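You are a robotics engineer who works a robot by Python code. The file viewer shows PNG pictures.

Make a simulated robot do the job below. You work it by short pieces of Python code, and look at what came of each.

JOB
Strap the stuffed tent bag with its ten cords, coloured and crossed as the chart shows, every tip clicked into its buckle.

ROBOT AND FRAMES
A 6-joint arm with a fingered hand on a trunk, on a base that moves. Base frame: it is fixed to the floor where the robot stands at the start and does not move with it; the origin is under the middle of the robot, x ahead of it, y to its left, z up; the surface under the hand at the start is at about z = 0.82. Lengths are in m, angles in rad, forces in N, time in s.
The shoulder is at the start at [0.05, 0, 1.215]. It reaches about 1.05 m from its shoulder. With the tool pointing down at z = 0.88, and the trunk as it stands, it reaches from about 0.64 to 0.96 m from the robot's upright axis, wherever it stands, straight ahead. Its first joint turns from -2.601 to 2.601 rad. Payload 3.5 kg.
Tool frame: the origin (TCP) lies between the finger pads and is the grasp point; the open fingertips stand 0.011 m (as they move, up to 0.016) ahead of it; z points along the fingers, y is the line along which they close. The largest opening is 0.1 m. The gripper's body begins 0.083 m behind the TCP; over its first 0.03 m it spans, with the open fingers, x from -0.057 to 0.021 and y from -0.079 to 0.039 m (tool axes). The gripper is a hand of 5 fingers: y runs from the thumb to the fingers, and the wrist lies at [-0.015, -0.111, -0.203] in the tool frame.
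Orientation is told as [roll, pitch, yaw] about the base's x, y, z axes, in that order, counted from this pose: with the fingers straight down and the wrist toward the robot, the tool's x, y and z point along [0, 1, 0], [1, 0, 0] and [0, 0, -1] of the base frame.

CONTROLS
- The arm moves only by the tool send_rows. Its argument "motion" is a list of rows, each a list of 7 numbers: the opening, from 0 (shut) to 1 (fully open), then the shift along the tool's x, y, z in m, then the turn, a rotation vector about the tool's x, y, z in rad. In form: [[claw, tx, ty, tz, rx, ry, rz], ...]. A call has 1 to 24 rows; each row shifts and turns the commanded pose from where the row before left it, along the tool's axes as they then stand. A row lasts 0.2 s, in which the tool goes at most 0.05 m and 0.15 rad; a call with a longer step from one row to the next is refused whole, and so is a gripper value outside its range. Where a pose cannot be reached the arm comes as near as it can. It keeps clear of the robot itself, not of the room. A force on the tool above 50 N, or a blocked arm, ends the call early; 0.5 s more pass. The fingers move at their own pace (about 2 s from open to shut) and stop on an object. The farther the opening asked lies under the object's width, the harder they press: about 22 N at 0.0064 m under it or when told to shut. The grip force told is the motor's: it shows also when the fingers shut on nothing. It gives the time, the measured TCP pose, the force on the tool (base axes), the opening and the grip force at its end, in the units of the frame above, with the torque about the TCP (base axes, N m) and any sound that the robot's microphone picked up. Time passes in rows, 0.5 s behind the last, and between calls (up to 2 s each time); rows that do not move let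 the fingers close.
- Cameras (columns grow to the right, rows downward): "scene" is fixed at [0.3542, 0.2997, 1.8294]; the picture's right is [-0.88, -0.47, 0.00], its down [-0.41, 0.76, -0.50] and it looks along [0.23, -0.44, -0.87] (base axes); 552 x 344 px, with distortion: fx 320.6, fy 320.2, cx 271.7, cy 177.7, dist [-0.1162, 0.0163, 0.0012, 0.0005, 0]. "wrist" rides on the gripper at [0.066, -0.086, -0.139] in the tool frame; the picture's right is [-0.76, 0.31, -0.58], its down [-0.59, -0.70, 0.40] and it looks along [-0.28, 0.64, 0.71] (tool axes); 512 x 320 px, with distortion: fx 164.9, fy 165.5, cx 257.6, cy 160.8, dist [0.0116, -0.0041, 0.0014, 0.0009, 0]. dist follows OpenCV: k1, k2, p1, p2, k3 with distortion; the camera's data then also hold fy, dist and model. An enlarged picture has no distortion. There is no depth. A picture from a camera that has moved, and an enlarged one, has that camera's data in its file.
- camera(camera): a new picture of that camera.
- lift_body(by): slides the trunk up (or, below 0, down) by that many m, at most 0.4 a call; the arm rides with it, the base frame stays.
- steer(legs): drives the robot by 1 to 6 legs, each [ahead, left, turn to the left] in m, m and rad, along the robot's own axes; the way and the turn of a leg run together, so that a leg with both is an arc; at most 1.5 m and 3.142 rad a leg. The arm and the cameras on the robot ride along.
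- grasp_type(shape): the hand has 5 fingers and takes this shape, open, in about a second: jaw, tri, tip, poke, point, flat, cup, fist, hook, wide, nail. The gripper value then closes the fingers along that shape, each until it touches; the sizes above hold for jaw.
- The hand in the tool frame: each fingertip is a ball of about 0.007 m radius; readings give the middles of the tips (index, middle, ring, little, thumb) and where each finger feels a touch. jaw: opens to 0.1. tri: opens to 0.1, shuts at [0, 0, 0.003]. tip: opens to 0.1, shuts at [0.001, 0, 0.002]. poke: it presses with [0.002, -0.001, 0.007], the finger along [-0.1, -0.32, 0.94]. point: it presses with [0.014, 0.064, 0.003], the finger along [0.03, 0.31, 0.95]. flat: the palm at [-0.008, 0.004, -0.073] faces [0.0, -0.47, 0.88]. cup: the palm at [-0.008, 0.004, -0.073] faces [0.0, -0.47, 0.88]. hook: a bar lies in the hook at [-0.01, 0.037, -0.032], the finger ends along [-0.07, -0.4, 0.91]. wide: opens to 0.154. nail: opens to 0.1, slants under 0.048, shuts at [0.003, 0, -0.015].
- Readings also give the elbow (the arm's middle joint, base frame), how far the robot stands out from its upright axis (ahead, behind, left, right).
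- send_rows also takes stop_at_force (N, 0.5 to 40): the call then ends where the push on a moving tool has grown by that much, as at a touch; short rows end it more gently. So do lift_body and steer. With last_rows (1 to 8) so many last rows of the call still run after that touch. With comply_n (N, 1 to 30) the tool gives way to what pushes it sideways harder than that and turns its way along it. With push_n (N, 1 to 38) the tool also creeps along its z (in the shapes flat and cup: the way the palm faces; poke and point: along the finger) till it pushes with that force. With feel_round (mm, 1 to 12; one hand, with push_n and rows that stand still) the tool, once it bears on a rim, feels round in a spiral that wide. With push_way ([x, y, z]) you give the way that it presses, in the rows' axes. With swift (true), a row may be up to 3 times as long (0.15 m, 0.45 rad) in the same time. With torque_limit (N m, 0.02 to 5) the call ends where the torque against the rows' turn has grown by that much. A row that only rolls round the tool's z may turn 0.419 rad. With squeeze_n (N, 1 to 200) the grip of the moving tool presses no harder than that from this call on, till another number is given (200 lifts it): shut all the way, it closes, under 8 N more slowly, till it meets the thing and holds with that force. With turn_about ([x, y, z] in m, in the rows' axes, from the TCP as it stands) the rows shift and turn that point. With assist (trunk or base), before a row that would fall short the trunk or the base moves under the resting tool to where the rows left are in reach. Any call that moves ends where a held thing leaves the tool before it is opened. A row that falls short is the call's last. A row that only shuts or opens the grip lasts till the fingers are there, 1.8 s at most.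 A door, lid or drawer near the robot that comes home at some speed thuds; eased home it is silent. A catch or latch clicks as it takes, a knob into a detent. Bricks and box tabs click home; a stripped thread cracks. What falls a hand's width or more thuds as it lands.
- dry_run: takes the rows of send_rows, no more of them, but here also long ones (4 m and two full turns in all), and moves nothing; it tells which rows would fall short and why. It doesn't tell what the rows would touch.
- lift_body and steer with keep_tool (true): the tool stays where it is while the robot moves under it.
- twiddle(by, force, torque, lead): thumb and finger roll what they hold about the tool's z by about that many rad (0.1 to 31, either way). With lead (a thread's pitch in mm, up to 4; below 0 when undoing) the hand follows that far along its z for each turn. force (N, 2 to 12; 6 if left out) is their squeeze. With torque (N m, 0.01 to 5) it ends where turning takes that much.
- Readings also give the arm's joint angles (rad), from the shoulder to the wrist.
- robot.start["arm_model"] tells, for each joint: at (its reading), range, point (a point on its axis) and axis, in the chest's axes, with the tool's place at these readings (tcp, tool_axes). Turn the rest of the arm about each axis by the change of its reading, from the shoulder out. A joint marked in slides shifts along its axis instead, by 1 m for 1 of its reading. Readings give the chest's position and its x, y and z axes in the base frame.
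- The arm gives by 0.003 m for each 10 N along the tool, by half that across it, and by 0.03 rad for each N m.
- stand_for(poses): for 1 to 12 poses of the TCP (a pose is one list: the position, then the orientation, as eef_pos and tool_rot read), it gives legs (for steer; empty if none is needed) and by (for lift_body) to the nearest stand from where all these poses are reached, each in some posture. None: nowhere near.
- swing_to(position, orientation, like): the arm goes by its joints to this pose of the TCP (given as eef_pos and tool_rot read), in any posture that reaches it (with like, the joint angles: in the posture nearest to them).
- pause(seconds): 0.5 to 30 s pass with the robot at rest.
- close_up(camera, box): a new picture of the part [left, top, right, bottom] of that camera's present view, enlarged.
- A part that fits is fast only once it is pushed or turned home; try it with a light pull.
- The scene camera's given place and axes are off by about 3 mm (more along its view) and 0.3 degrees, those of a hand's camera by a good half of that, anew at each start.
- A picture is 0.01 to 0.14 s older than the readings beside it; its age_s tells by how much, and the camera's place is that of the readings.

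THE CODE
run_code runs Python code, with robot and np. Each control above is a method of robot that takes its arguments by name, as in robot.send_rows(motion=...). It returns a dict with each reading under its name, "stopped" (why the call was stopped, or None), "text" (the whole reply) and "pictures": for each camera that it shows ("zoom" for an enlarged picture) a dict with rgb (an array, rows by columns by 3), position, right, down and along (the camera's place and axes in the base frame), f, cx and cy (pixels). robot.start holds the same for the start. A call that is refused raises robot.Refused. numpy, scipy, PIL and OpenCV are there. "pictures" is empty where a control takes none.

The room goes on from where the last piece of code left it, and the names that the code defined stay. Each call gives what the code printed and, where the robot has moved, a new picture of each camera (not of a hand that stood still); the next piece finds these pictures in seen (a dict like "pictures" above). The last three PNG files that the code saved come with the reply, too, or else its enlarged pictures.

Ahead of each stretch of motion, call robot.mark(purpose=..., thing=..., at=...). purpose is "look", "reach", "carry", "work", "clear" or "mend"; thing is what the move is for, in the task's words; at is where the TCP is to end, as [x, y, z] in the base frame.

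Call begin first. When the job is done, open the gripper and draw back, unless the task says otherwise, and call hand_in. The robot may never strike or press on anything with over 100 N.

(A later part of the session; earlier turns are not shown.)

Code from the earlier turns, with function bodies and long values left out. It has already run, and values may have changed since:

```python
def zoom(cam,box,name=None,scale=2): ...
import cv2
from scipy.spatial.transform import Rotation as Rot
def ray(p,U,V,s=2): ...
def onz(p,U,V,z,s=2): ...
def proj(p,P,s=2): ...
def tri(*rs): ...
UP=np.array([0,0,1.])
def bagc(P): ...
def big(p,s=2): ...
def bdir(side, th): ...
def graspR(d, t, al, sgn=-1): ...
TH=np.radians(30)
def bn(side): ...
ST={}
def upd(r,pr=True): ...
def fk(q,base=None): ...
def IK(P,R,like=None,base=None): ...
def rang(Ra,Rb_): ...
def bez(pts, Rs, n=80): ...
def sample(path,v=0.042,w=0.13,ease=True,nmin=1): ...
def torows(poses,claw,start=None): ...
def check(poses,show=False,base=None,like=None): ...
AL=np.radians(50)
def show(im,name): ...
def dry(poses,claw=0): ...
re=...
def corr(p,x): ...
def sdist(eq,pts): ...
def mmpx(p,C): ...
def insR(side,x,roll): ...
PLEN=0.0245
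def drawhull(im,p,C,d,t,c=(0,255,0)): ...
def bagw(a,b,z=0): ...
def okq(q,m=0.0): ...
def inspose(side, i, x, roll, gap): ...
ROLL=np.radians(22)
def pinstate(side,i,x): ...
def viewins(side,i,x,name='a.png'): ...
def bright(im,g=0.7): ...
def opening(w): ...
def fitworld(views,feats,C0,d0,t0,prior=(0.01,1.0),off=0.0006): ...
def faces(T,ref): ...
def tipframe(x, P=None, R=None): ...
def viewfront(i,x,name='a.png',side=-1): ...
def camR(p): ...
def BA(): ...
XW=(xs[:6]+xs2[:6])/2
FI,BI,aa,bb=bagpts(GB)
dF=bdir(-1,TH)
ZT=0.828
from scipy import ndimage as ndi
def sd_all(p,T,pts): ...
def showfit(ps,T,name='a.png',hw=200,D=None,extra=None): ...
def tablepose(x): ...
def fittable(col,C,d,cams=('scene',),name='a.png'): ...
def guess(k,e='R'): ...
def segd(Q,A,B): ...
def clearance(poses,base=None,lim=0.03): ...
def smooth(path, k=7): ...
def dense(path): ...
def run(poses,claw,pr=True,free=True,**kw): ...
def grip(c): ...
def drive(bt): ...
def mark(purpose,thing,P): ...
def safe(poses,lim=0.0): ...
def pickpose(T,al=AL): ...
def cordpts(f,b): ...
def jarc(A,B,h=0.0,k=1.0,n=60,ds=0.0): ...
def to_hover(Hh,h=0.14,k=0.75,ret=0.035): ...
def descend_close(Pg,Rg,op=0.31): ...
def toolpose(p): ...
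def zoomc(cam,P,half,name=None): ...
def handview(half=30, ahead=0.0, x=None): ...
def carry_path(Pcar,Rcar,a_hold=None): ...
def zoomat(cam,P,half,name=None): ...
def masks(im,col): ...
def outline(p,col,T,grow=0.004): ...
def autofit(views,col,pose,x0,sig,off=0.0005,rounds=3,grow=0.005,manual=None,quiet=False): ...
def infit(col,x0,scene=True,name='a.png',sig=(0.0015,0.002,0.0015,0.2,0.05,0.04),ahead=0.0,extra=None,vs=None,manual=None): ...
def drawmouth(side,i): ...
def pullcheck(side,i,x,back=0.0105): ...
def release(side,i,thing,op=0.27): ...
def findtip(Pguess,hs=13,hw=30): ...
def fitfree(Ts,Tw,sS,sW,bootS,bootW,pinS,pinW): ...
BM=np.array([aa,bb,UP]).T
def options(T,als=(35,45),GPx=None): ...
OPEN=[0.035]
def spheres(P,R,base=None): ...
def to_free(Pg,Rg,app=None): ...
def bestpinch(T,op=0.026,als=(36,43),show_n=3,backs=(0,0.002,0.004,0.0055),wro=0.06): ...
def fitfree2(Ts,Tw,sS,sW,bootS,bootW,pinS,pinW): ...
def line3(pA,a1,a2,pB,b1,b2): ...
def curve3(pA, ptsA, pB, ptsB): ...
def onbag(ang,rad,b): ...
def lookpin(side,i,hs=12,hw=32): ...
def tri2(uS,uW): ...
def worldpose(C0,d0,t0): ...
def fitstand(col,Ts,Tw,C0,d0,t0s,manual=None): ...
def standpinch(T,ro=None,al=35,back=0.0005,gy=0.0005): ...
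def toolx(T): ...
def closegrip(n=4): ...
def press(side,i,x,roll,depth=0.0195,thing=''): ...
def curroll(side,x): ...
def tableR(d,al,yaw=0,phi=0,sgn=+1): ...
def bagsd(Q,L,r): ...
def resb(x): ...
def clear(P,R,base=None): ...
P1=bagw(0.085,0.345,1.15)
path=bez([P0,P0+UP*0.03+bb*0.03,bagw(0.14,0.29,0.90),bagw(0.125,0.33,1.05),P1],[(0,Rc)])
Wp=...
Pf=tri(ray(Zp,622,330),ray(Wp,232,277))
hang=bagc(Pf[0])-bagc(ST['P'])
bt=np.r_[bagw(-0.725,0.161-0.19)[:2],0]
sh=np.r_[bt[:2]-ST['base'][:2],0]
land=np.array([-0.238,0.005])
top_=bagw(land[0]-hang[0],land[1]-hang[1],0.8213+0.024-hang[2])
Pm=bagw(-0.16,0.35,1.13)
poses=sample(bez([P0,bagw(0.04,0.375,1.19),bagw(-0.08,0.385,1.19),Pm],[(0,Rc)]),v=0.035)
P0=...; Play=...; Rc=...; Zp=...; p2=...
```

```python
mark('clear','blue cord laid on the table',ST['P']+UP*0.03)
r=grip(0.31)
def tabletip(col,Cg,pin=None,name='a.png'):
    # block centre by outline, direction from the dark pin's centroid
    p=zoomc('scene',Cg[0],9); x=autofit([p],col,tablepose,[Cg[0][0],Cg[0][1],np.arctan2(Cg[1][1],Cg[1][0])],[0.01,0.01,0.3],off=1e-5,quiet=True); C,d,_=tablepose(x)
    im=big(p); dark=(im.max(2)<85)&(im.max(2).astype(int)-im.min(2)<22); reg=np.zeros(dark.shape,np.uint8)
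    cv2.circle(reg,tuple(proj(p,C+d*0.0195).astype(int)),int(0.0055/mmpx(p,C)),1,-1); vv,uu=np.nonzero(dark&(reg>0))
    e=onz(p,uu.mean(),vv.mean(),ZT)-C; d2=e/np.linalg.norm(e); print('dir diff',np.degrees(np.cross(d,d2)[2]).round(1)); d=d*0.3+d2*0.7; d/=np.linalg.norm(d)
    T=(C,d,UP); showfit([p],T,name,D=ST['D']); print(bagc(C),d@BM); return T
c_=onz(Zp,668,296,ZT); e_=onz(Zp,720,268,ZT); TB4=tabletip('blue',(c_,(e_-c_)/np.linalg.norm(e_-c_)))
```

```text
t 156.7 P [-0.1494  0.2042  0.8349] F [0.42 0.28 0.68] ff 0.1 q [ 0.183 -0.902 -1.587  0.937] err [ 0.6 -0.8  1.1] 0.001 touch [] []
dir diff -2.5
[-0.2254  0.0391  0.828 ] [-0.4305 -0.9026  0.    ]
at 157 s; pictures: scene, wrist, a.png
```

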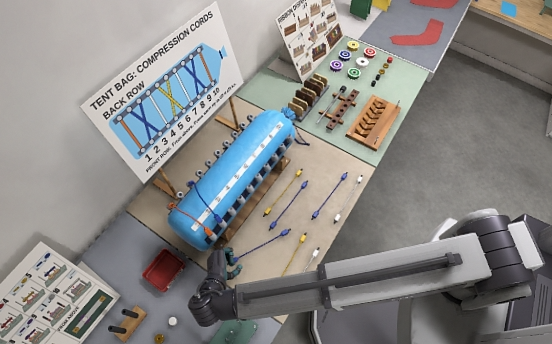

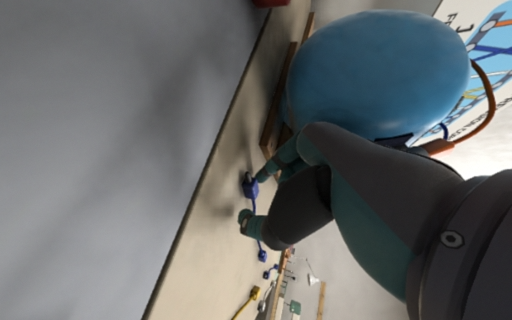

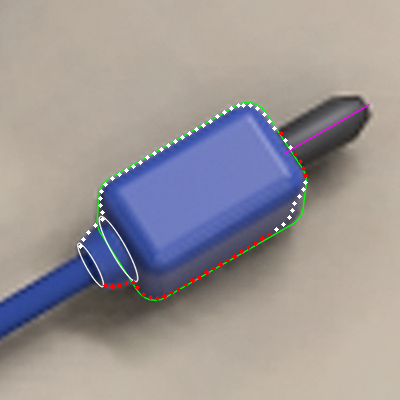

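```python
def pickpose(T,al=AL):
    C,d,_=T; R=graspR(d,UP,al); return np.r_[C[:2],0.8296]-R@np.array([0.0007,0.001,0.0028]),R
Pg,Rg=pickpose(TB4); P0,Rc=ST['cmd']; OPEN[0]=0.031
mark('reach','blue cord for front 3 to back 2',Pg)
poses=sample(bez([P0,P0+UP*0.055,Pg+UP*0.06,Pg+UP*0.004],[(0.1,Rc),(0.8,Rg)]),v=0.03)+[(Pg+UP*0.001,Rg),(Pg,Rg)]
if safe(poses,-0.001):
    r=run(poses+[(Pg,Rg)]*4,[0.31]*len(poses)+[0]*4,free=False); print(r.get('touch'))
    Hw=handview(); showfit([Hw],tipframe(np.array([0.0015,0.004,0.0035,AL,0,0])))
```

```text
n 11 bad [] min [ 1.107  0.052 -1.005 -1.608  0.896] max [ 1.255  0.171 -0.907 -1.494  0.966] maxstep 0.04
clear {'table': (2, 'itip', 10), 'bag': (16, 'iknuck', 0), 'buckle': (20, 'palm1', 1), 'board': (27, 'imid', 0)}
t 162.1 P [-0.2259  0.0437  0.8316] F [ 0.17 -0.16  0.11] ff 22.0 q [ 0.059 -1.    -1.492  0.967] err [ 0.   2.6 -0.3] 0.006 touch [True, False, False, False, True] []
[[0.0008, 0.0104, 0.0023], None, None, None, [0.0006, -0.0045, 0.0014]]
at 162 s; pictures: scene, wrist, a.png
```

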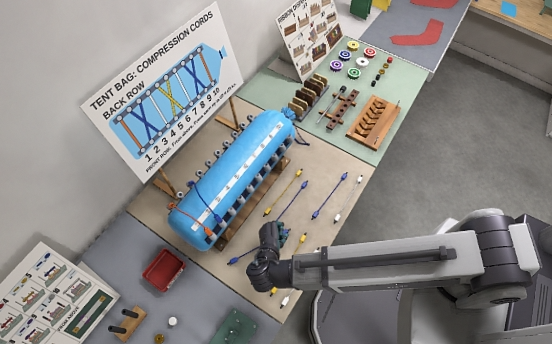

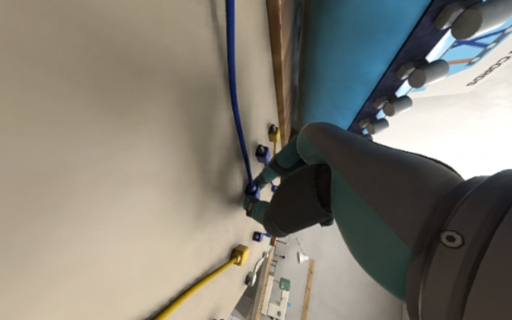

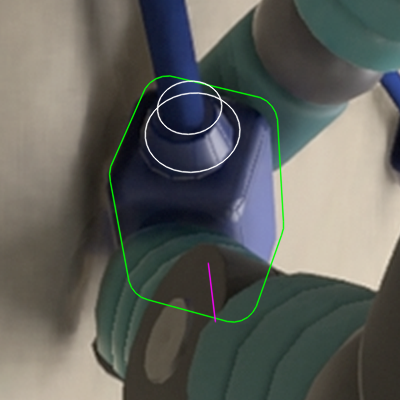

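```python
def leanR(P,R,base=None,lim=-1.555,lo=8):
    for a in np.arange(lo,30,1.0):
        R2=Rot.from_rotvec(-bb*np.radians(a)).as_matrix()@R
        if IK(P,R2,base=base,like=np.array([0,1.6,0,0.2,0.88,-1.5,-1.2]))[5]>lim: break
    print('lean',a); return R2
xh=np.array([0.0015,0.003,0.003,np.radians(46),0,0])
HANG=np.array([-0.091,0.052,-0.133])
Ppre,Rpre=inspose(1,1,xh,ROLL,0.009); Pcar=FI[2]-BM@HANG+UP*0.024; Rcar=leanR(Pcar,Rpre); print(bagc(Pcar))
def carry_path(Pcar,Rcar,a_hold=None):
    P0,Rc=ST['cmd']; J=jarc((P0,Rc),(Pcar,Rcar),n=80); q0=bagc(P0); q1=bagc(Pcar); a_hold=max(q0[0],-0.21) if a_hold is None else a_hold
    Bz=bez([P0,P0+[0,0,0.10],bagw(a_hold,(q0[1]+q1[1])/2+0.03,1.08),bagw(a_hold+0.04,q1[1],q1[2]+0.02),bagw(q1[0]-0.05,q1[1],q1[2]+0.005),Pcar],[(0,Rc)],n=80)
    ss=np.clip((np.linspace(0,1,80)-0.05)/0.75,0,1)
    return sample(smooth(dense([(Bz[i][0],J[int(round(ss[i]*79))][1]) for i in range(80)]),3),v=0.04,w=0.14)
poses=carry_path(Pcar,Rcar); OPEN[0]=0.014
mark('carry','blue cord, free pin over front buckle 3',Pcar)
if safe(poses,0.0):
    r=run(poses,0); r2=upd(robot.pause(seconds=0.5),False) if False else None
    Ts,Tw=lookpin(-1,2,hs=16,hw=36)
```

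```text
lean 13.0
[0.0127 0.063  1.1291]
n 23 bad [17] min [ 1.143  0.046 -0.997 -1.804 -1.331] max [ 1.759  0.198  0.898 -1.513  0.932] maxstep 0.15
clear {'table': (21, 'itip', 0)}
would fall short: row 20, 21 (row 20: the arm would meet the robot's body; short by 0.015 m and 0.14 rad; another posture of the arm reaches the last pose; with assist the robot looks for a place from which the rows are in reach)
at 162 s; pictures: scene, wrist
```

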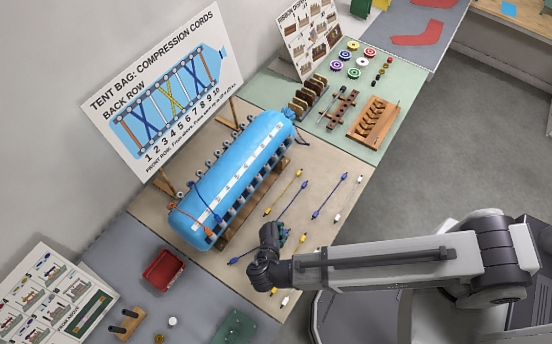

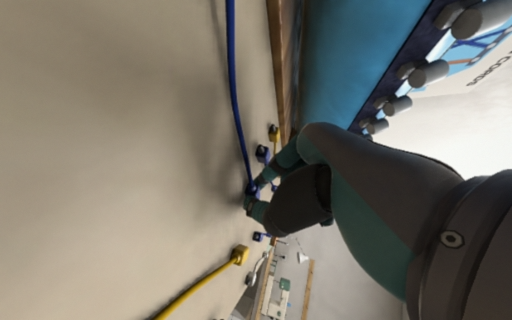

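```python
def q6lim(q7): return np.interp(q7,[-2.1,-1.9,-1.6,-1.3,-1.0,-0.6,0.0],[-1.9,-1.8,-1.6,-1.56,-1.58,-1.75,-1.95])
def fixbend(path):
    out=[]; q=ST['q']
    for P,R in path:
        for _ in range(6):
            q=IK(P,R,q); e=q6lim(q[6])-q[5]
            if e<0.002: break
            q2=q.copy(); q2[5]+=e*0.9; R=fk(q2)[1]
        out.append((P,R))
    return out
def carry_path(Pcar,Rcar,a_hold=None):
    P0,Rc=ST['cmd']; J=jarc((P0,Rc),(Pcar,Rcar),n=80); q0=bagc(P0); q1=bagc(Pcar); a_hold=max(q0[0],-0.21) if a_hold is None else a_hold
    Bz=bez([P0,P0+[0,0,0.10],bagw(a_hold,(q0[1]+q1[1])/2+0.03,1.08),bagw(a_hold+0.04,q1[1],q1[2]+0.02),bagw(q1[0]-0.05,q1[1],q1[2]+0.005),Pcar],[(0,Rc)],n=80)
    ss=np.clip((np.linspace(0,1,80)-0.05)/0.75,0,1)
    return sample(smooth(dense(fixbend([(Bz[i][0],J[int(round(ss[i]*79))][1]) for i in range(80)])),3),v=0.04,w=0.14)
poses=carry_path(Pcar,Rcar)
if safe(poses,0.0):
    r=run(poses,0); Ts,Tw=lookpin(-1,2,hs=16,hw=36)
```

```text
n 23 bad [] min [ 1.143  0.046 -0.997 -1.804 -1.331] max [ 1.765  0.198  0.898 -1.513  0.932] maxstep 0.15
clear {'table': (21, 'itip', 0)}
would fall short: row 21 (row 21: the arm would meet the robot's body; short by 0.037 m and 0.052 rad; another posture of the arm reaches the last pose; with assist the robot looks for a place from which the rows are in reach)
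at 162 s; pictures: scene, wrist
```

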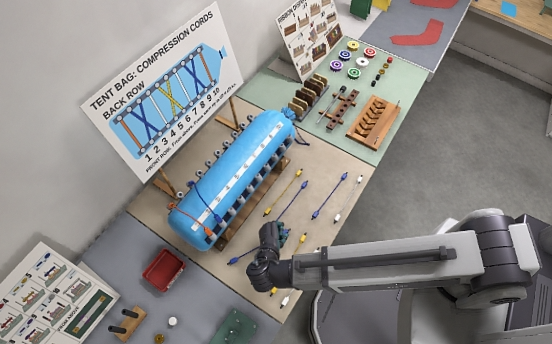

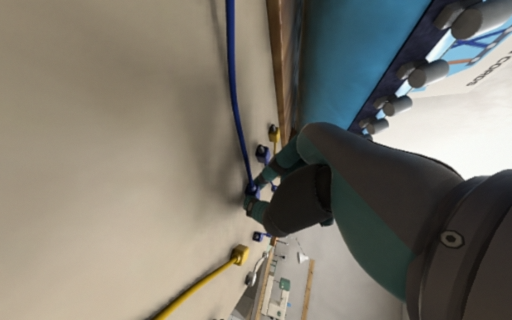

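```python
q=ST['q']
for P,R in poses[13:]: q=IK(P,R,q); print(bagc(P),q)
def first_short(ps):
    t=dry(ps); m=re.search(r'short: row (\d+)',t); return int(m.group(1)) if m else None
base_path=poses[2:17:3]
for q7 in(-0.9,-1.1,-1.25,-1.4,-1.55):
    q=IK(*poses[-1],like=q); qs=[]
    for q6 in np.arange(-1.45,-1.8,-0.025): qq=q.copy(); qq[5]=q6; qq[6]=q7; qs.append(qq)
    qa=qs[0].copy(); qa[6]=-0.5
    n=first_short(base_path+[fk(qa)]+[fk(x) for x in qs]); print(q7,n, None if n is None else qs[n-len(base_path)-2][5].round(3))
```

```text
[-0.1447  0.0654  1.1013] [ 0.0497  1.756   0.      0.1029  0.3239 -1.7521 -0.5925]
[-0.1326  0.0654  1.1094] [ 0.0818  1.763   0.      0.1031  0.4161 -1.7129 -0.6899]
[-0.12    0.0653  1.1162] [ 0.1123  1.7645  0.      0.1029  0.5065 -1.6689 -0.7917]
[-0.1066  0.065   1.1216] [ 0.1408  1.7607  0.      0.1027  0.5957 -1.6225 -0.8994]
[-0.0925  0.0647  1.1258] [ 0.1672  1.751   0.      0.105   0.6862 -1.5834 -1.0166]
[-0.0776  0.0643  1.129 ] [ 0.1909  1.7354  0.      0.1141  0.7788 -1.5707 -1.1452]
[-0.0624  0.0639  1.131 ] [ 0.2114  1.7167  0.      0.1245  0.8682 -1.5637 -1.2776]
[-0.026   0.0632  1.1318] [ 0.2128  1.7034  0.      0.1606  0.8984 -1.5613 -1.3263]
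[0.0011 0.063  1.1302] [ 0.2085  1.6956  0.      0.1872  0.8979 -1.5532 -1.3297]
[0.0127 0.063  1.1291] [ 0.2066  1.6919  0.      0.1985  0.8977 -1.5494 -1.3315]
-0.9 None None
-1.1 16 -1.675
-1.25 13 -1.6
-1.4 12 -1.575
-1.55 14 -1.625
at 162 s; pictures: scene, wrist
```

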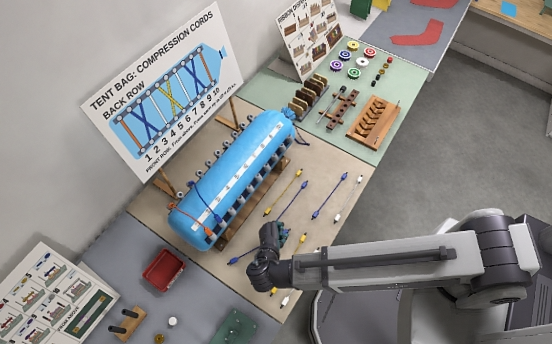

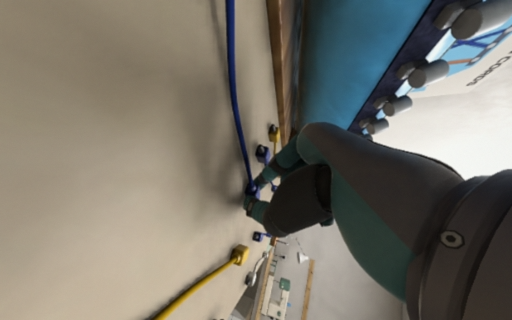

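```python
def q6lim(q7): return np.interp(q7,[-2.1,-1.9,-1.6,-1.42,-1.3,-1.1,-0.9,-0.6,0.0],[-1.9,-1.8,-1.58,-1.52,-1.52,-1.59,-1.68,-1.8,-1.95])
Rcar=leanR(Pcar,Rpre,lim=-1.52); poses=carry_path(Pcar,Rcar)
if safe(poses,0.0):
    r=run(poses,0); Ts,Tw=lookpin(-1,2,hs=16,hw=36)
```

```text
lean 16.0
n 23 bad [] min [ 1.143  0.046 -0.997 -1.789 -1.373] max [ 1.762  0.19   0.906 -1.513  0.931] maxstep 0.16
clear {'table': (21, 'itip', 0)}
t 167.4 P [0.013  0.0661 1.1284] F [ 0.4 -0.5  0.1] ff 22.2 q [ 0.192  0.906 -1.515 -1.37 ] err [ 0.6  3.1 -0.7] 0.004 touch [True, False, False, False, True] []
at 168 s; pictures: scene, wrist, a.png
```

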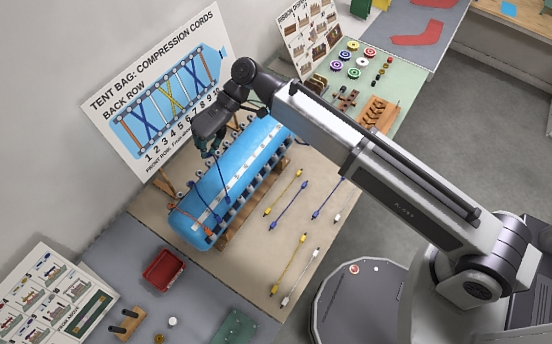

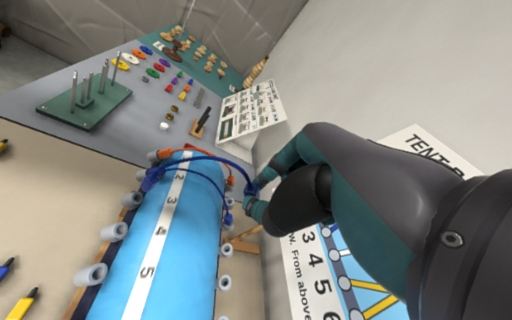

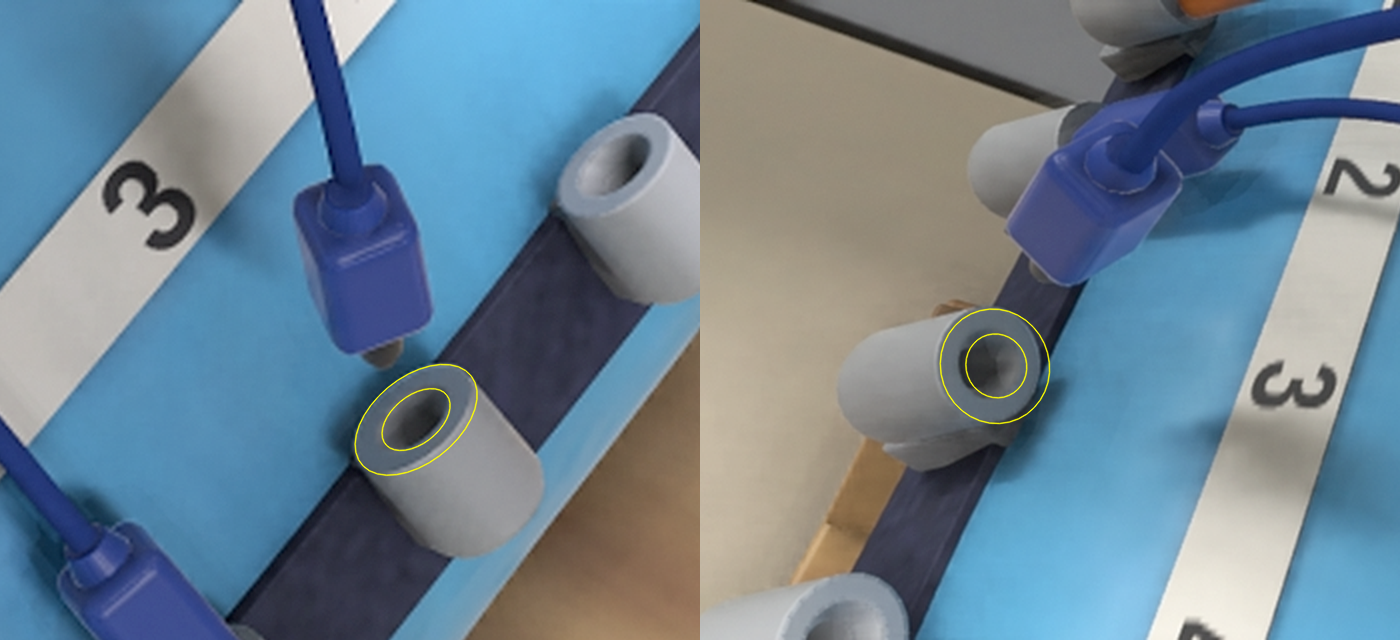

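```python
pe=tri2((386,358),(1039,271)); mo=tri2((416,420),(990,366)); bo=tri2((347,178),(1131,153)); d=pe[0]-bo[0]
print(pe[1],mo[1],'pin-mouth',(pe[0]-mo[0])@BM*1000,'mouth err',(mo[0]-FI[2])@BM*1000,d@BM/np.linalg.norm(d),np.linalg.norm(d),'hang',(pe[0]-ST['P'])@BM)
Ts0=Ts; Ts,Tw=lookpin(-1,2,hs=16,hw=36)
print('picture change',np.abs(big(Ts).astype(float)-big(Ts0)).mean())
xh=infit('blue',xh,name='b.png')
```

```text
[0.0002, 0.0002] [0.0004, 0.0004] pin-mouth [-0.6541  2.8912 26.2539] mouth err [-0.4267 -0.1064 -0.2499] [-0.0696  0.1037 -0.9922] 0.04317518499805529 hang [-0.0922  0.0535 -0.1307]
picture change 4.7904149960322435
fit rms 1.02 pts [(60, 31), (64, 34)] off [0.  0.  0.2 0.2]
in hand [2.  3.8 5.4] [51.2  3.1  0.5] pin [-13.3   5.1  24.5]
at 169 s; pictures: a.png, b.png
```

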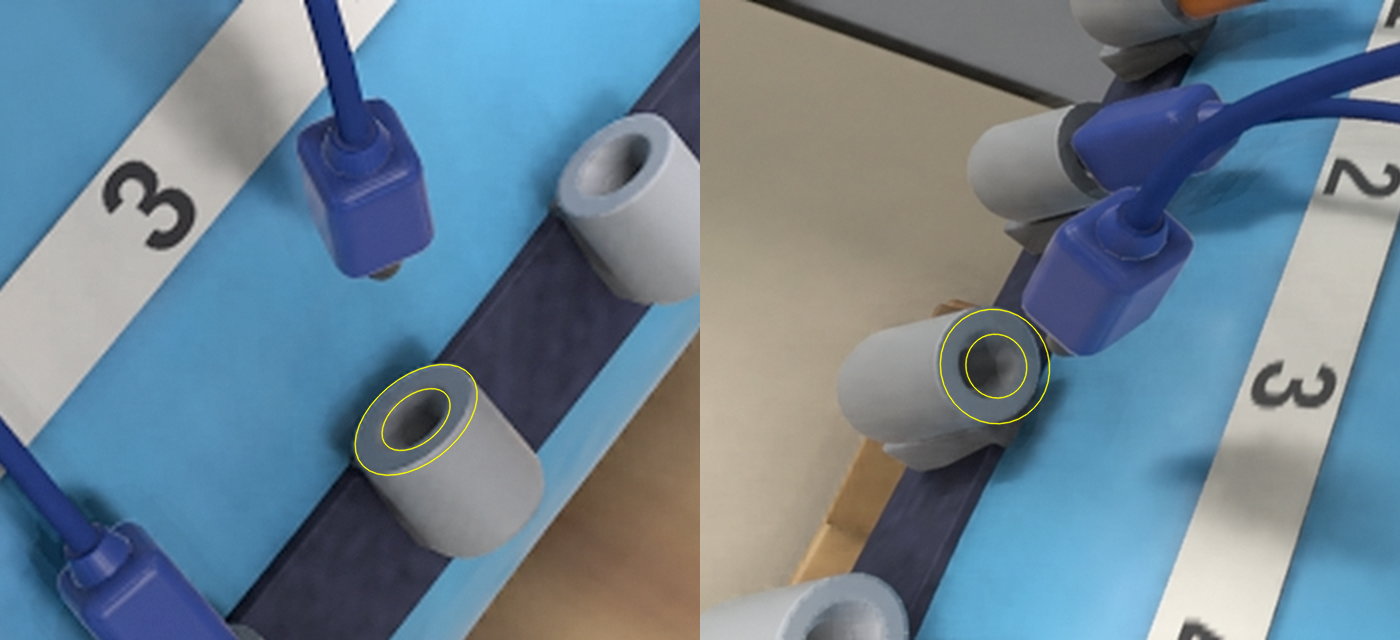

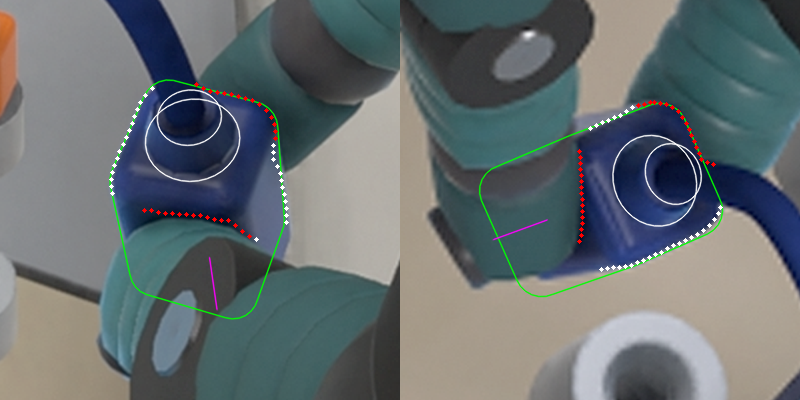

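```python
Ts0=Ts; Ts,Tw=lookpin(-1,2,hs=16,hw=36)
print('picture change',np.abs(cv2.GaussianBlur(big(Ts),(0,0),3).astype(float)-cv2.GaussianBlur(big(Ts0),(0,0),3)).mean())
```

```text
picture change 0.2657692227373345
at 169 s; pictures: a.png
```

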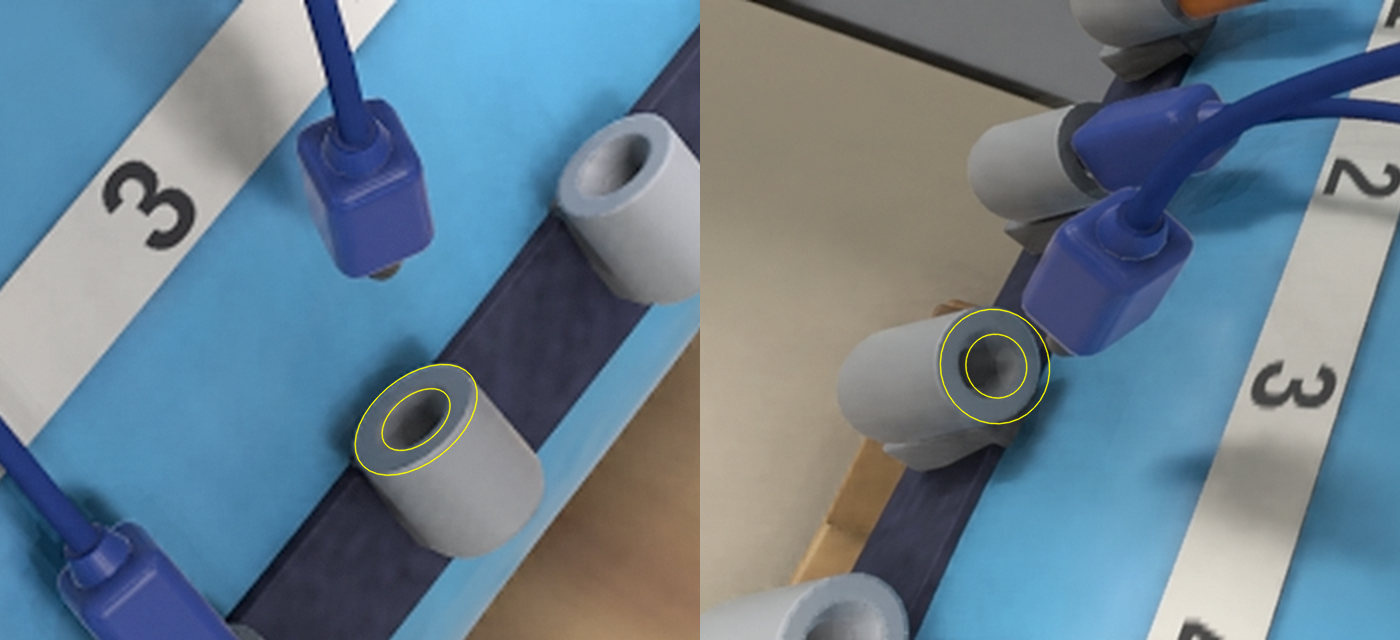

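```python
def blob(p,col,Pg_):
    m,_=masks(big(p),col); mp=mmpx(p,Pg_); e=ndi.distance_transform_edt(m)>0.004/mp; lab,n=ndi.label(e); cs=np.array(ndi.center_of_mass(e,lab,range(1,n+1)))[:,::-1]; return cs[np.argmin(np.linalg.norm(cs-proj(p,Pg_),axis=1))],mp
Qg=FI[2]+UP*0.05
print(blob(Ts,'blue',Qg))
for k in range(2):
    r=robot.pause(seconds=0.5); p=zoomc('scene',FI[2]-dF*0.015,16); print(r['time_s'],blob(p,'blue',Qg))
Ts,Tw=lookpin(-1,2,hs=16,hw=36)
```

```text
(array([565.7747, 186.7446]), np.float64(0.0001303995423644766))
169.8 (array([565.8116, 186.888 ]), np.float64(0.0001303995423644766))
170.3 (array([565.7486, 186.7595]), np.float64(0.0001303995423644766))
at 170 s; pictures: scene, wrist, a.png
```

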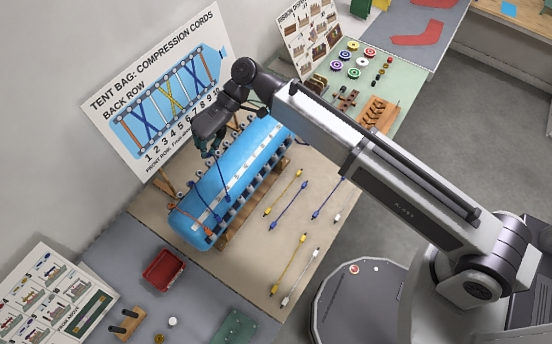

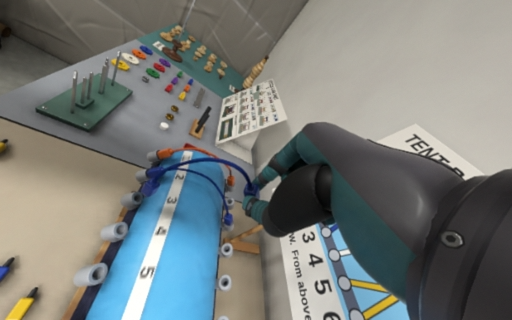

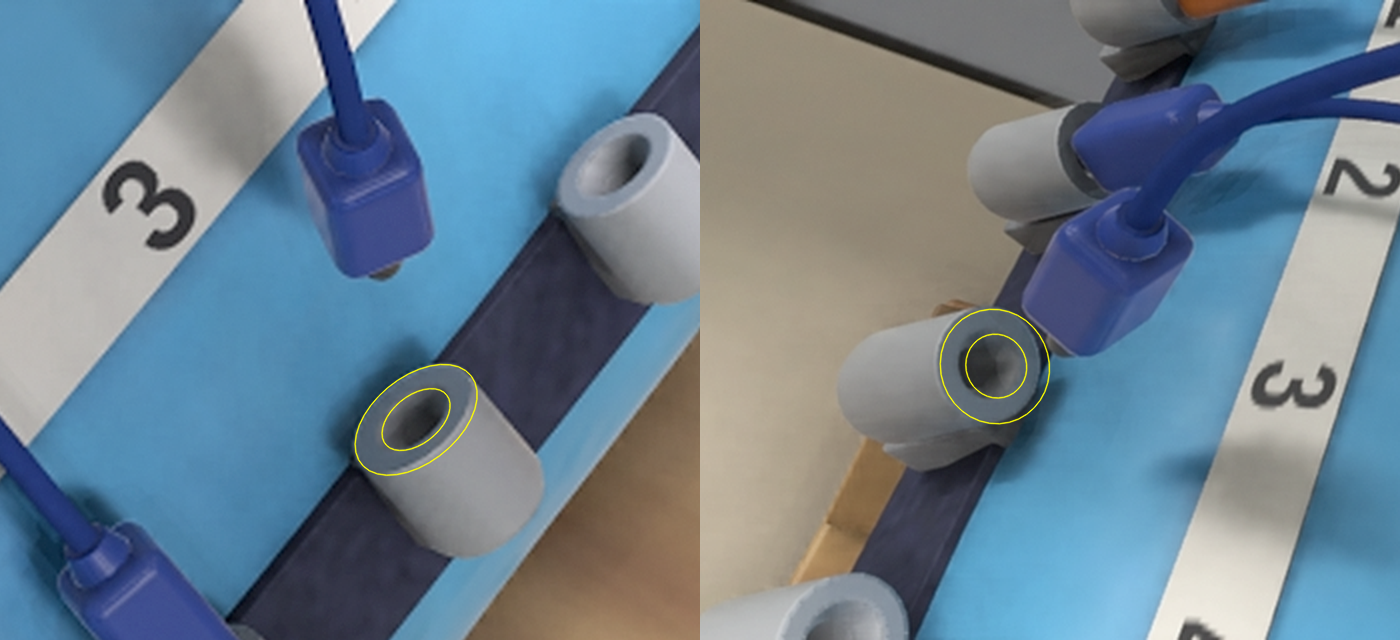

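```python
pe=tri2((384,269),(1058,341)); bo=tri2((355,127),(1140,217)); d0=pe[0]-bo[0]; print(np.linalg.norm(d0),(pe[0]-mo[0])@BM*1000); d0/=np.linalg.norm(d0)
T=fitstand('blue',Ts,Tw,bo[0]+d0*0.016,d0,[Rot.from_rotvec(d0*np.radians(a)).as_matrix()@bn(-1) for a in(0,30,-30)])
e=(T[0]+T[1]*PLEN-FI[2])@BM; print('pin-mouth',e*1000,'hang',(T[0]+T[1]*PLEN-ST['P'])@BM)
```

```text
0.039536178923376714 [ 6.6408 -7.4354 26.7056]
res mm 0.26 C [-0.0724  0.1063  1.0219] d [ 0.0028 -0.0076 -1.    ] t [-0.8626  0.5059 -0.0063] off [ 1.5  0.   0.2 -0. ]
pin-mouth [ 5.942  -8.8986 25.2902] hang [-0.0852  0.0419 -0.1314]
at 170 s; pictures: a.png
```

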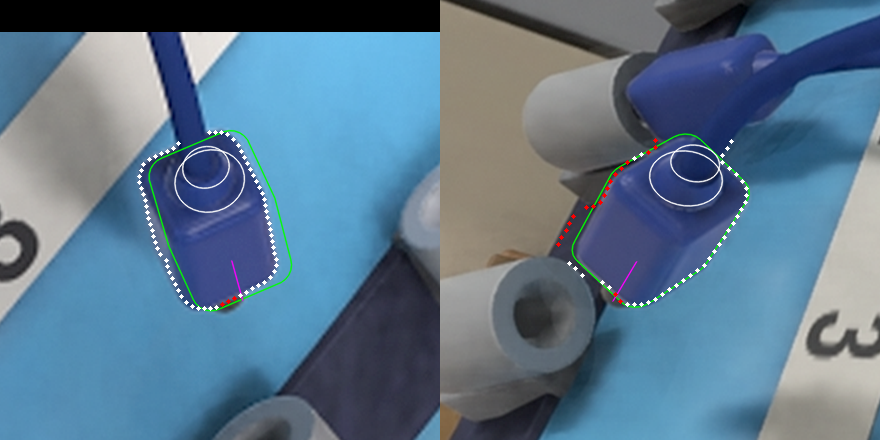

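```python
def land(e,extra=0.009):
    P0,Rc=ST['cmd']; L=P0+BM@np.array([-e[0]+0.0008,-e[1],0]); h=e[2]
    ps=[(P0+(L-P0)*s-UP*z,Rc) for s,z in((0.1,0.05*h),(0.35,0.17*h),(0.65,0.32*h),(0.9,0.47*h),(1,0.6*h),(1,0.72*h),(1,0.84*h),(1,0.96*h),(1,h+0.003))]
    return ps+[(L-UP*(h+extra*0.7)+aa*0.001,Rc),(L-UP*(h+extra)+aa*0.003,Rc)]
mark('carry','blue cord, free pin into front buckle 3',land([0.0064,-0.0078,0.026])[-1][0])
r=run(land([0.0064,-0.0078,0.026]),0); Ts,Tw=lookpin(-1,2,hs=14,hw=32)
for roll in(10,15,22):
    OPEN[0]=0.012; P,R=inspose(1,1,xh,np.radians(roll),-0.014); a=clear(P,R); OPEN[0]=0.024; b_=clear(P,R)
    print(roll,IK(P,R)[3:].round(2),{k:(round(v*1000),n) for k,(v,n) in a.items() if v<0.015},{k:(round(v*1000),n) for k,(v,n) in b_.items() if v<0.015})
```

```text
t 172.8 P [0.0108 0.0721 1.0947] F [ 0.6  0.4 -0.3] ff 21.8 q [ 0.185  0.908 -1.475 -1.405] err [0.6 0.  0.9] 0.003 touch [True, False, False, False, True] []
10 [ 0.3   0.7  -1.51 -1.31] {'bag': (10, 'ttip'), 'buckle': (4, 'itip'), 'blocks': (1, 'tIP'), 'cords': (6, 'tIP')} {'bag': (9, 'ttip'), 'buckle': (5, 'itip'), 'blocks': (-2, 'tIP'), 'cords': (2, 'tIP')}
15 [ 0.29  0.74 -1.46 -1.27] {'bag': (9, 'ttip'), 'buckle': (4, 'itip'), 'blocks': (-1, 'tIP'), 'cords': (3, 'tIP')} {'bag': (7, 'ttip'), 'buckle': (5, 'itip'), 'blocks': (-4, 'tIP'), 'cords': (-1, 'tIP')}
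22 [ 0.28  0.8  -1.39 -1.22] {'bag': (7, 'ttip'), 'buckle': (4, 'itip'), 'blocks': (-3, 'tIP'), 'cords': (1, 'tIP')} {'bag': (5, 'ttip'), 'buckle': (5, 'itip'), 'blocks': (-6, 'tIP'), 'cords': (-4, 'tIP')}
at 173 s; pictures: scene, wrist, a.png
```

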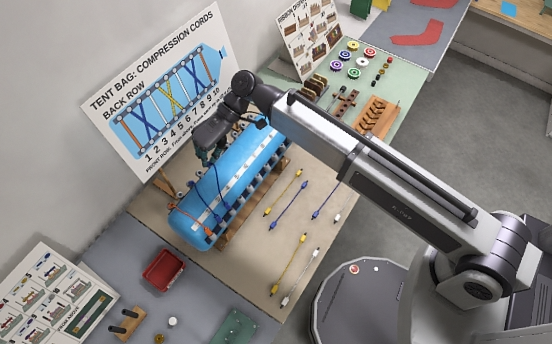

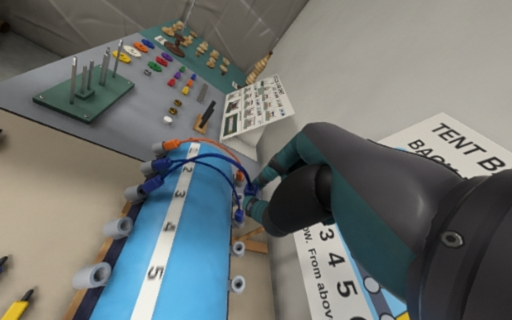

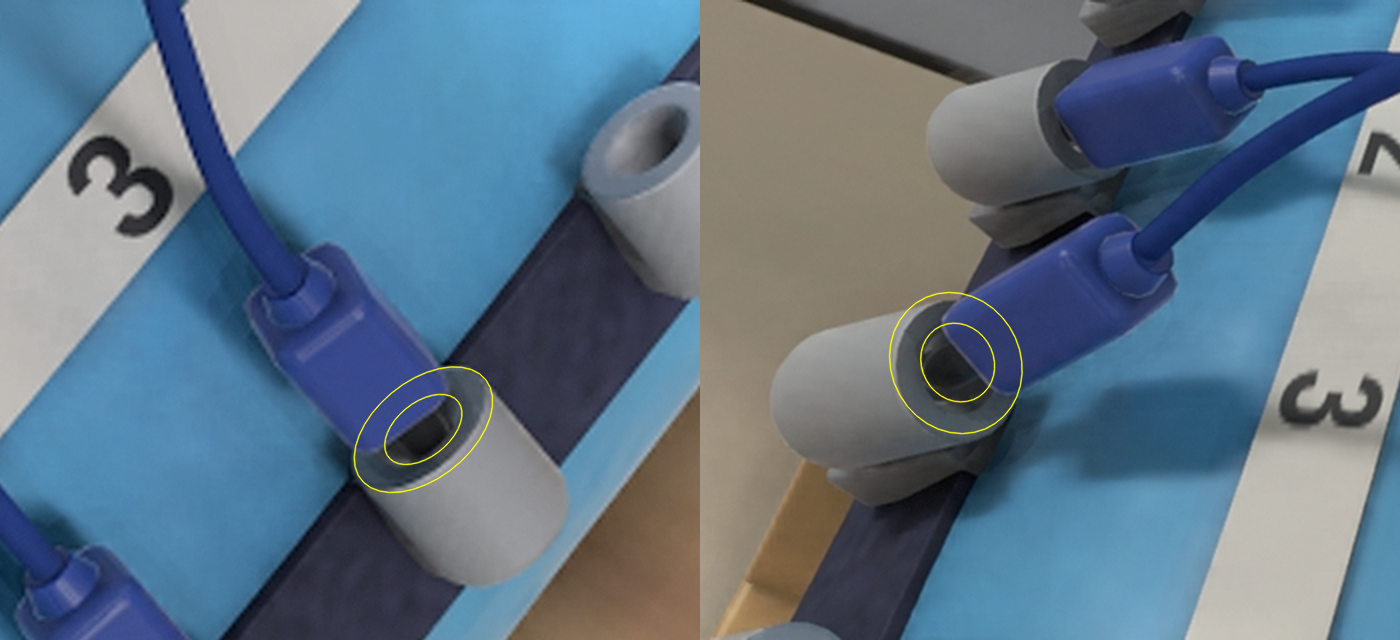

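```python
roll=np.radians(8)
Ppre,Rpre=inspose(1,1,xh,roll,0.008)
P0,Rc=ST['cmd']
print(bagc(P0),bagc(Ppre),rang(Rc,Rpre),IK(Ppre,Rpre),IK(*inspose(1,1,xh,roll,-0.013)))
path=bez([P0,bagw(0.045,0.095,1.075),bagw(0.06,0.15,1.04),Ppre-bdir(1,TH)*0.01,Ppre],[(0,Rc),(0.85,Rpre)])
poses=sample(fixbend(path),v=0.018,w=0.1)
print(safe(poses,-0.003))
boot0=FI[2]-bdir(-1,TH)*(0.0245-0.008+0.016)
for P,R in poses:
    C,d,t=tipframe(xh,P,R); print(bagc(P).round(3), round(np.linalg.norm(C-d*0.016-boot0),3))
p=zoomc('scene',bagw(0,0.12,1.0),60); show(big(p),'a.png')
p=robot.camera(camera='wrist')['pictures']['wrist']; show(big(p),'b.png')
```

```text
[0.0104 0.0721 1.0942] [0.0643 0.1567 1.0052] 0.3349113651178305 [ 0.0187  1.5531  0.      0.2951  0.6815 -1.5457 -1.3129] [ 0.0198  1.5302  0.      0.3061  0.682  -1.5286 -1.3282]
n 10 bad [] min [ 1.554  0.193  0.681 -1.522 -1.399] max [ 1.635  0.289  0.894 -1.478 -1.31 ] maxstep 0.04
clear {'bag': (17, 'ttip', 9), 'buckle': (26, 'itip', 9), 'blocks': (12, 'ttip', 9), 'cords': (6, 'tIP', 9)}
True
[0.016 0.076 1.091] 0.124
[0.026 0.087 1.083] 0.121
[0.035 0.098 1.074] 0.119
[0.042 0.109 1.065] 0.118
[0.048 0.121 1.055] 0.118
[0.053 0.132 1.045] 0.119
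[0.057 0.143 1.033] 0.12
[0.06  0.152 1.02 ] 0.122
[0.063 0.156 1.01 ] 0.124
[0.064 0.157 1.005] 0.126
at 173 s; pictures: scene, wrist, a.png, b.png
```

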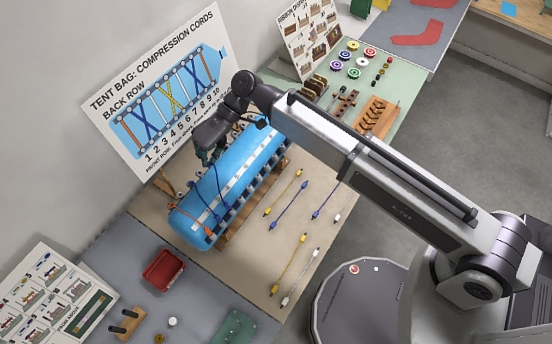

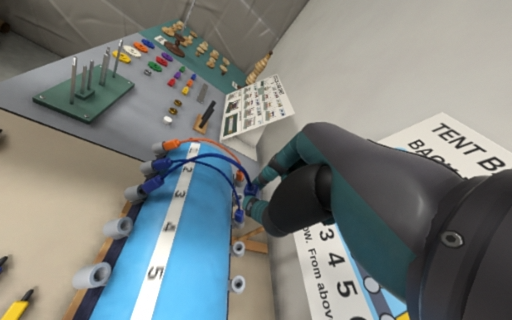

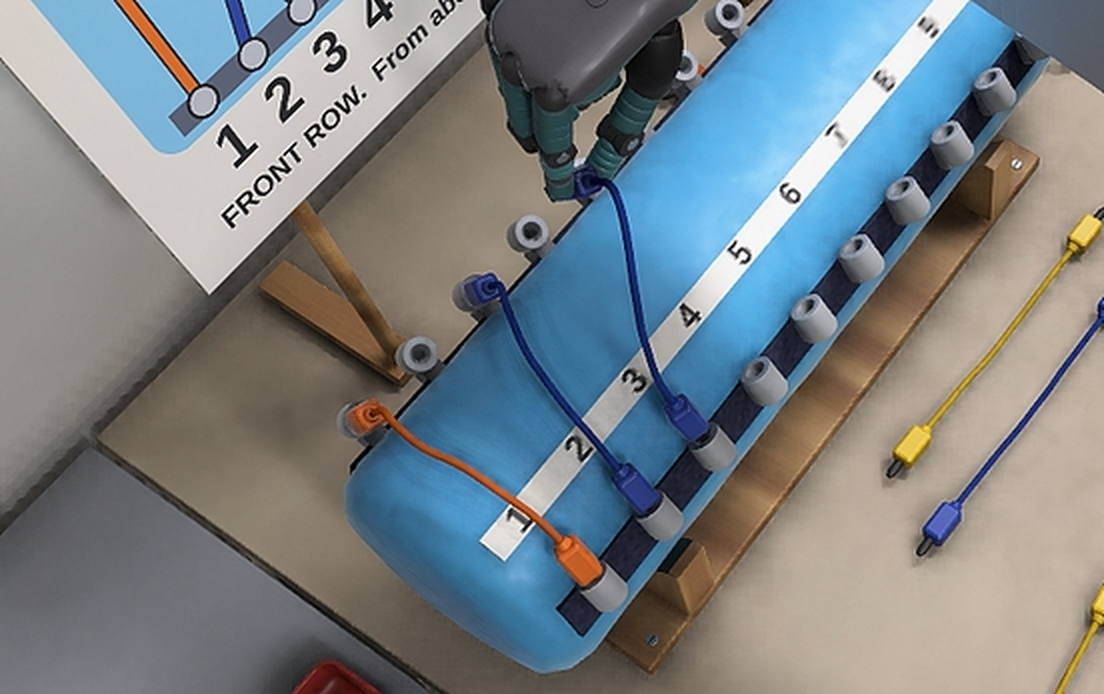

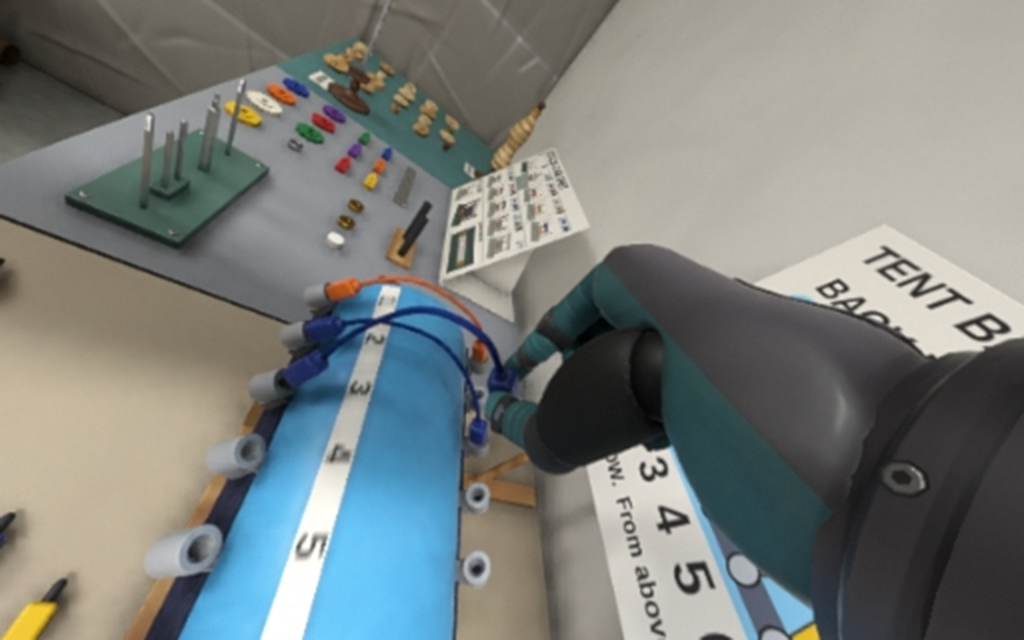

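```python
for rd in(5,8,10,12,14):
    roll=np.radians(rd)
    Ppre,Rpre=inspose(1,1,xh,roll,0.008)
    path=bez([P0,bagw(0.045,0.095,1.075),bagw(0.06,0.15,1.04),Ppre-bdir(1,TH)*0.01,Ppre],[(0,Rc),(0.85,Rpre)])
    poses=sample(path,v=0.018,w=0.1)+[inspose(1,1,xh,roll,g) for g in(0,-0.007,-0.014,-0.0195)]
    print(rd,IK(Ppre,Rpre).round(3),robot.dry_run(motion=torows(poses,0))['text'][:200].split('\n')[0])
    for op in(0.0138,0.022):
        OPEN[0]=op; clearance([inspose(1,1,xh,roll,-0.013)],lim=0.012)
OPEN[0]=0.024
```

```text
5 [ 0.01   1.557  0.     0.301  0.655 -1.573 -1.338] would fall short: row 8, 9 (row 8: the arm would meet the robot's body; short by 0.004 m and 0.017 rad; another posture of the arm reaches the last pose; with assist the robot looks for a place from w
clear {'bag': (12, 'ttip', 0), 'buckle': (5, 'itip', 0), 'blocks': (4, 'tIP', 0), 'cords': (8, 'tIP', 0)}
clear {'bag': (11, 'ttip', 0), 'buckle': (5, 'itip', 0), 'blocks': (2, 'tIP', 0), 'cords': (5, 'tIP', 0)}
8 [ 0.019  1.553  0.     0.295  0.682 -1.546 -1.313] every row is in reach
clear {'bag': (11, 'ttip', 0), 'buckle': (5, 'itip', 0), 'blocks': (2, 'tIP', 0), 'cords': (6, 'tIP', 0)}
clear {'bag': (10, 'ttip', 0), 'buckle': (5, 'itip', 0), 'blocks': (0, 'tIP', 0), 'cords': (4, 'tIP', 0)}
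10 [ 0.024  1.55   0.     0.291  0.699 -1.527 -1.297] every row is in reach
clear {'bag': (10, 'ttip', 0), 'buckle': (5, 'itip', 0), 'blocks': (1, 'tIP', 0), 'cords': (5, 'tIP', 0)}
clear {'bag': (10, 'ttip', 0), 'buckle': (5, 'itip', 0), 'blocks': (-1, 'tIP', 0), 'cords': (2, 'tIP', 0)}
12 [ 0.029  1.547  0.     0.287  0.716 -1.507 -1.281] every row is in reach
clear {'bag': (10, 'ttip', 0), 'buckle': (5, 'itip', 0), 'blocks': (1, 'tIP', 0), 'cords': (4, 'tIP', 0)}
clear {'bag': (9, 'ttip', 0), 'buckle': (5, 'itip', 0), 'blocks': (-2, 'tIP', 0), 'cords': (1, 'tIP', 0)}
14 [ 0.034  1.544  0.     0.282  0.733 -1.488 -1.265] every row is in reach
clear {'bag': (9, 'ttip', 0), 'buckle': (5, 'itip', 0), 'blocks': (0, 'tIP', 0), 'cords': (3, 'tIP', 0)}
clear {'bag': (8, 'ttip', 0), 'buckle': (5, 'itip', 0), 'blocks': (-3, 'tIP', 0), 'cords': (0, 'tIP', 0)}
at 173 s; pictures: scene, wrist
```

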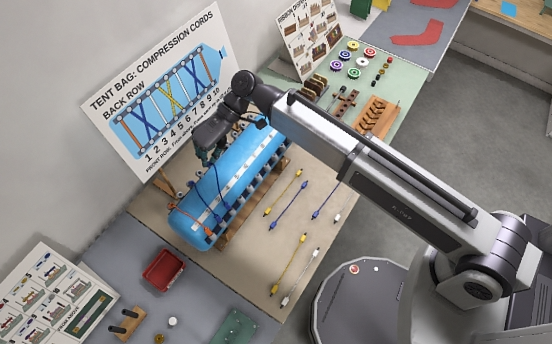

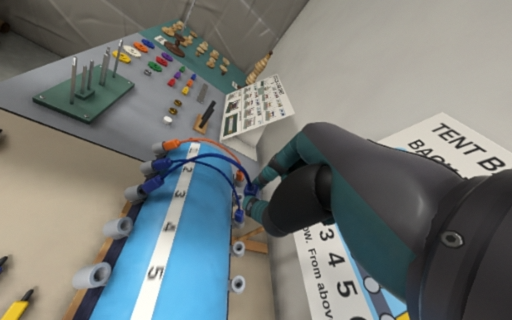

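```python
roll=np.radians(9)
Ppre,Rpre=inspose(1,1,xh,roll,0.008)
path=bez([P0,bagw(0.045,0.095,1.078),bagw(0.06,0.15,1.045),Ppre-bdir(1,TH)*0.01,Ppre],[(0,Rc),(0.9,Rpre)])
poses=sample(path,v=0.02,w=0.1)
if safe(poses,0):
    mark('carry','blue tip to back buckle 2',Ppre)
    r=run(poses,0)
    xh2=infit('blue',xh,extra=drawmouth(1,1)); print(pinstate(1,1,xh2))
    p=zoomc('scene',bagw(0,0.14,1.0),45); show(big(p),'b.png')
```

```text
n 9 bad [] min [ 1.552  0.194  0.69  -1.54  -1.397] max [ 1.635  0.293  0.893 -1.477 -1.302] maxstep 0.03
clear {'bag': (16, 'ttip', 8), 'buckle': (26, 'itip', 8), 'blocks': (12, 'ttip', 8), 'cords': (6, 'tIP', 8)}
t 175.0 P [0.0659 0.1562 1.0034] F [ 0.5  0.4 -0.4] ff 22.0 q [ 0.293  0.686 -1.532 -1.306] err [ 1.6 -0.6 -1.8] 0.006 touch [True, False, False, False, True] []
fit rms 1.53 pts [(60, 33), (71, 37)] off [0.  0.  0.9 2.7]
in hand [1.6 3.6 7.1] [51.6 -6.9 -3.3] pin [-13.5   0.7  26.2]
[-5.8608 -1.2871 -4.5639]
at 175 s; pictures: scene, wrist, a.png, b.png
```

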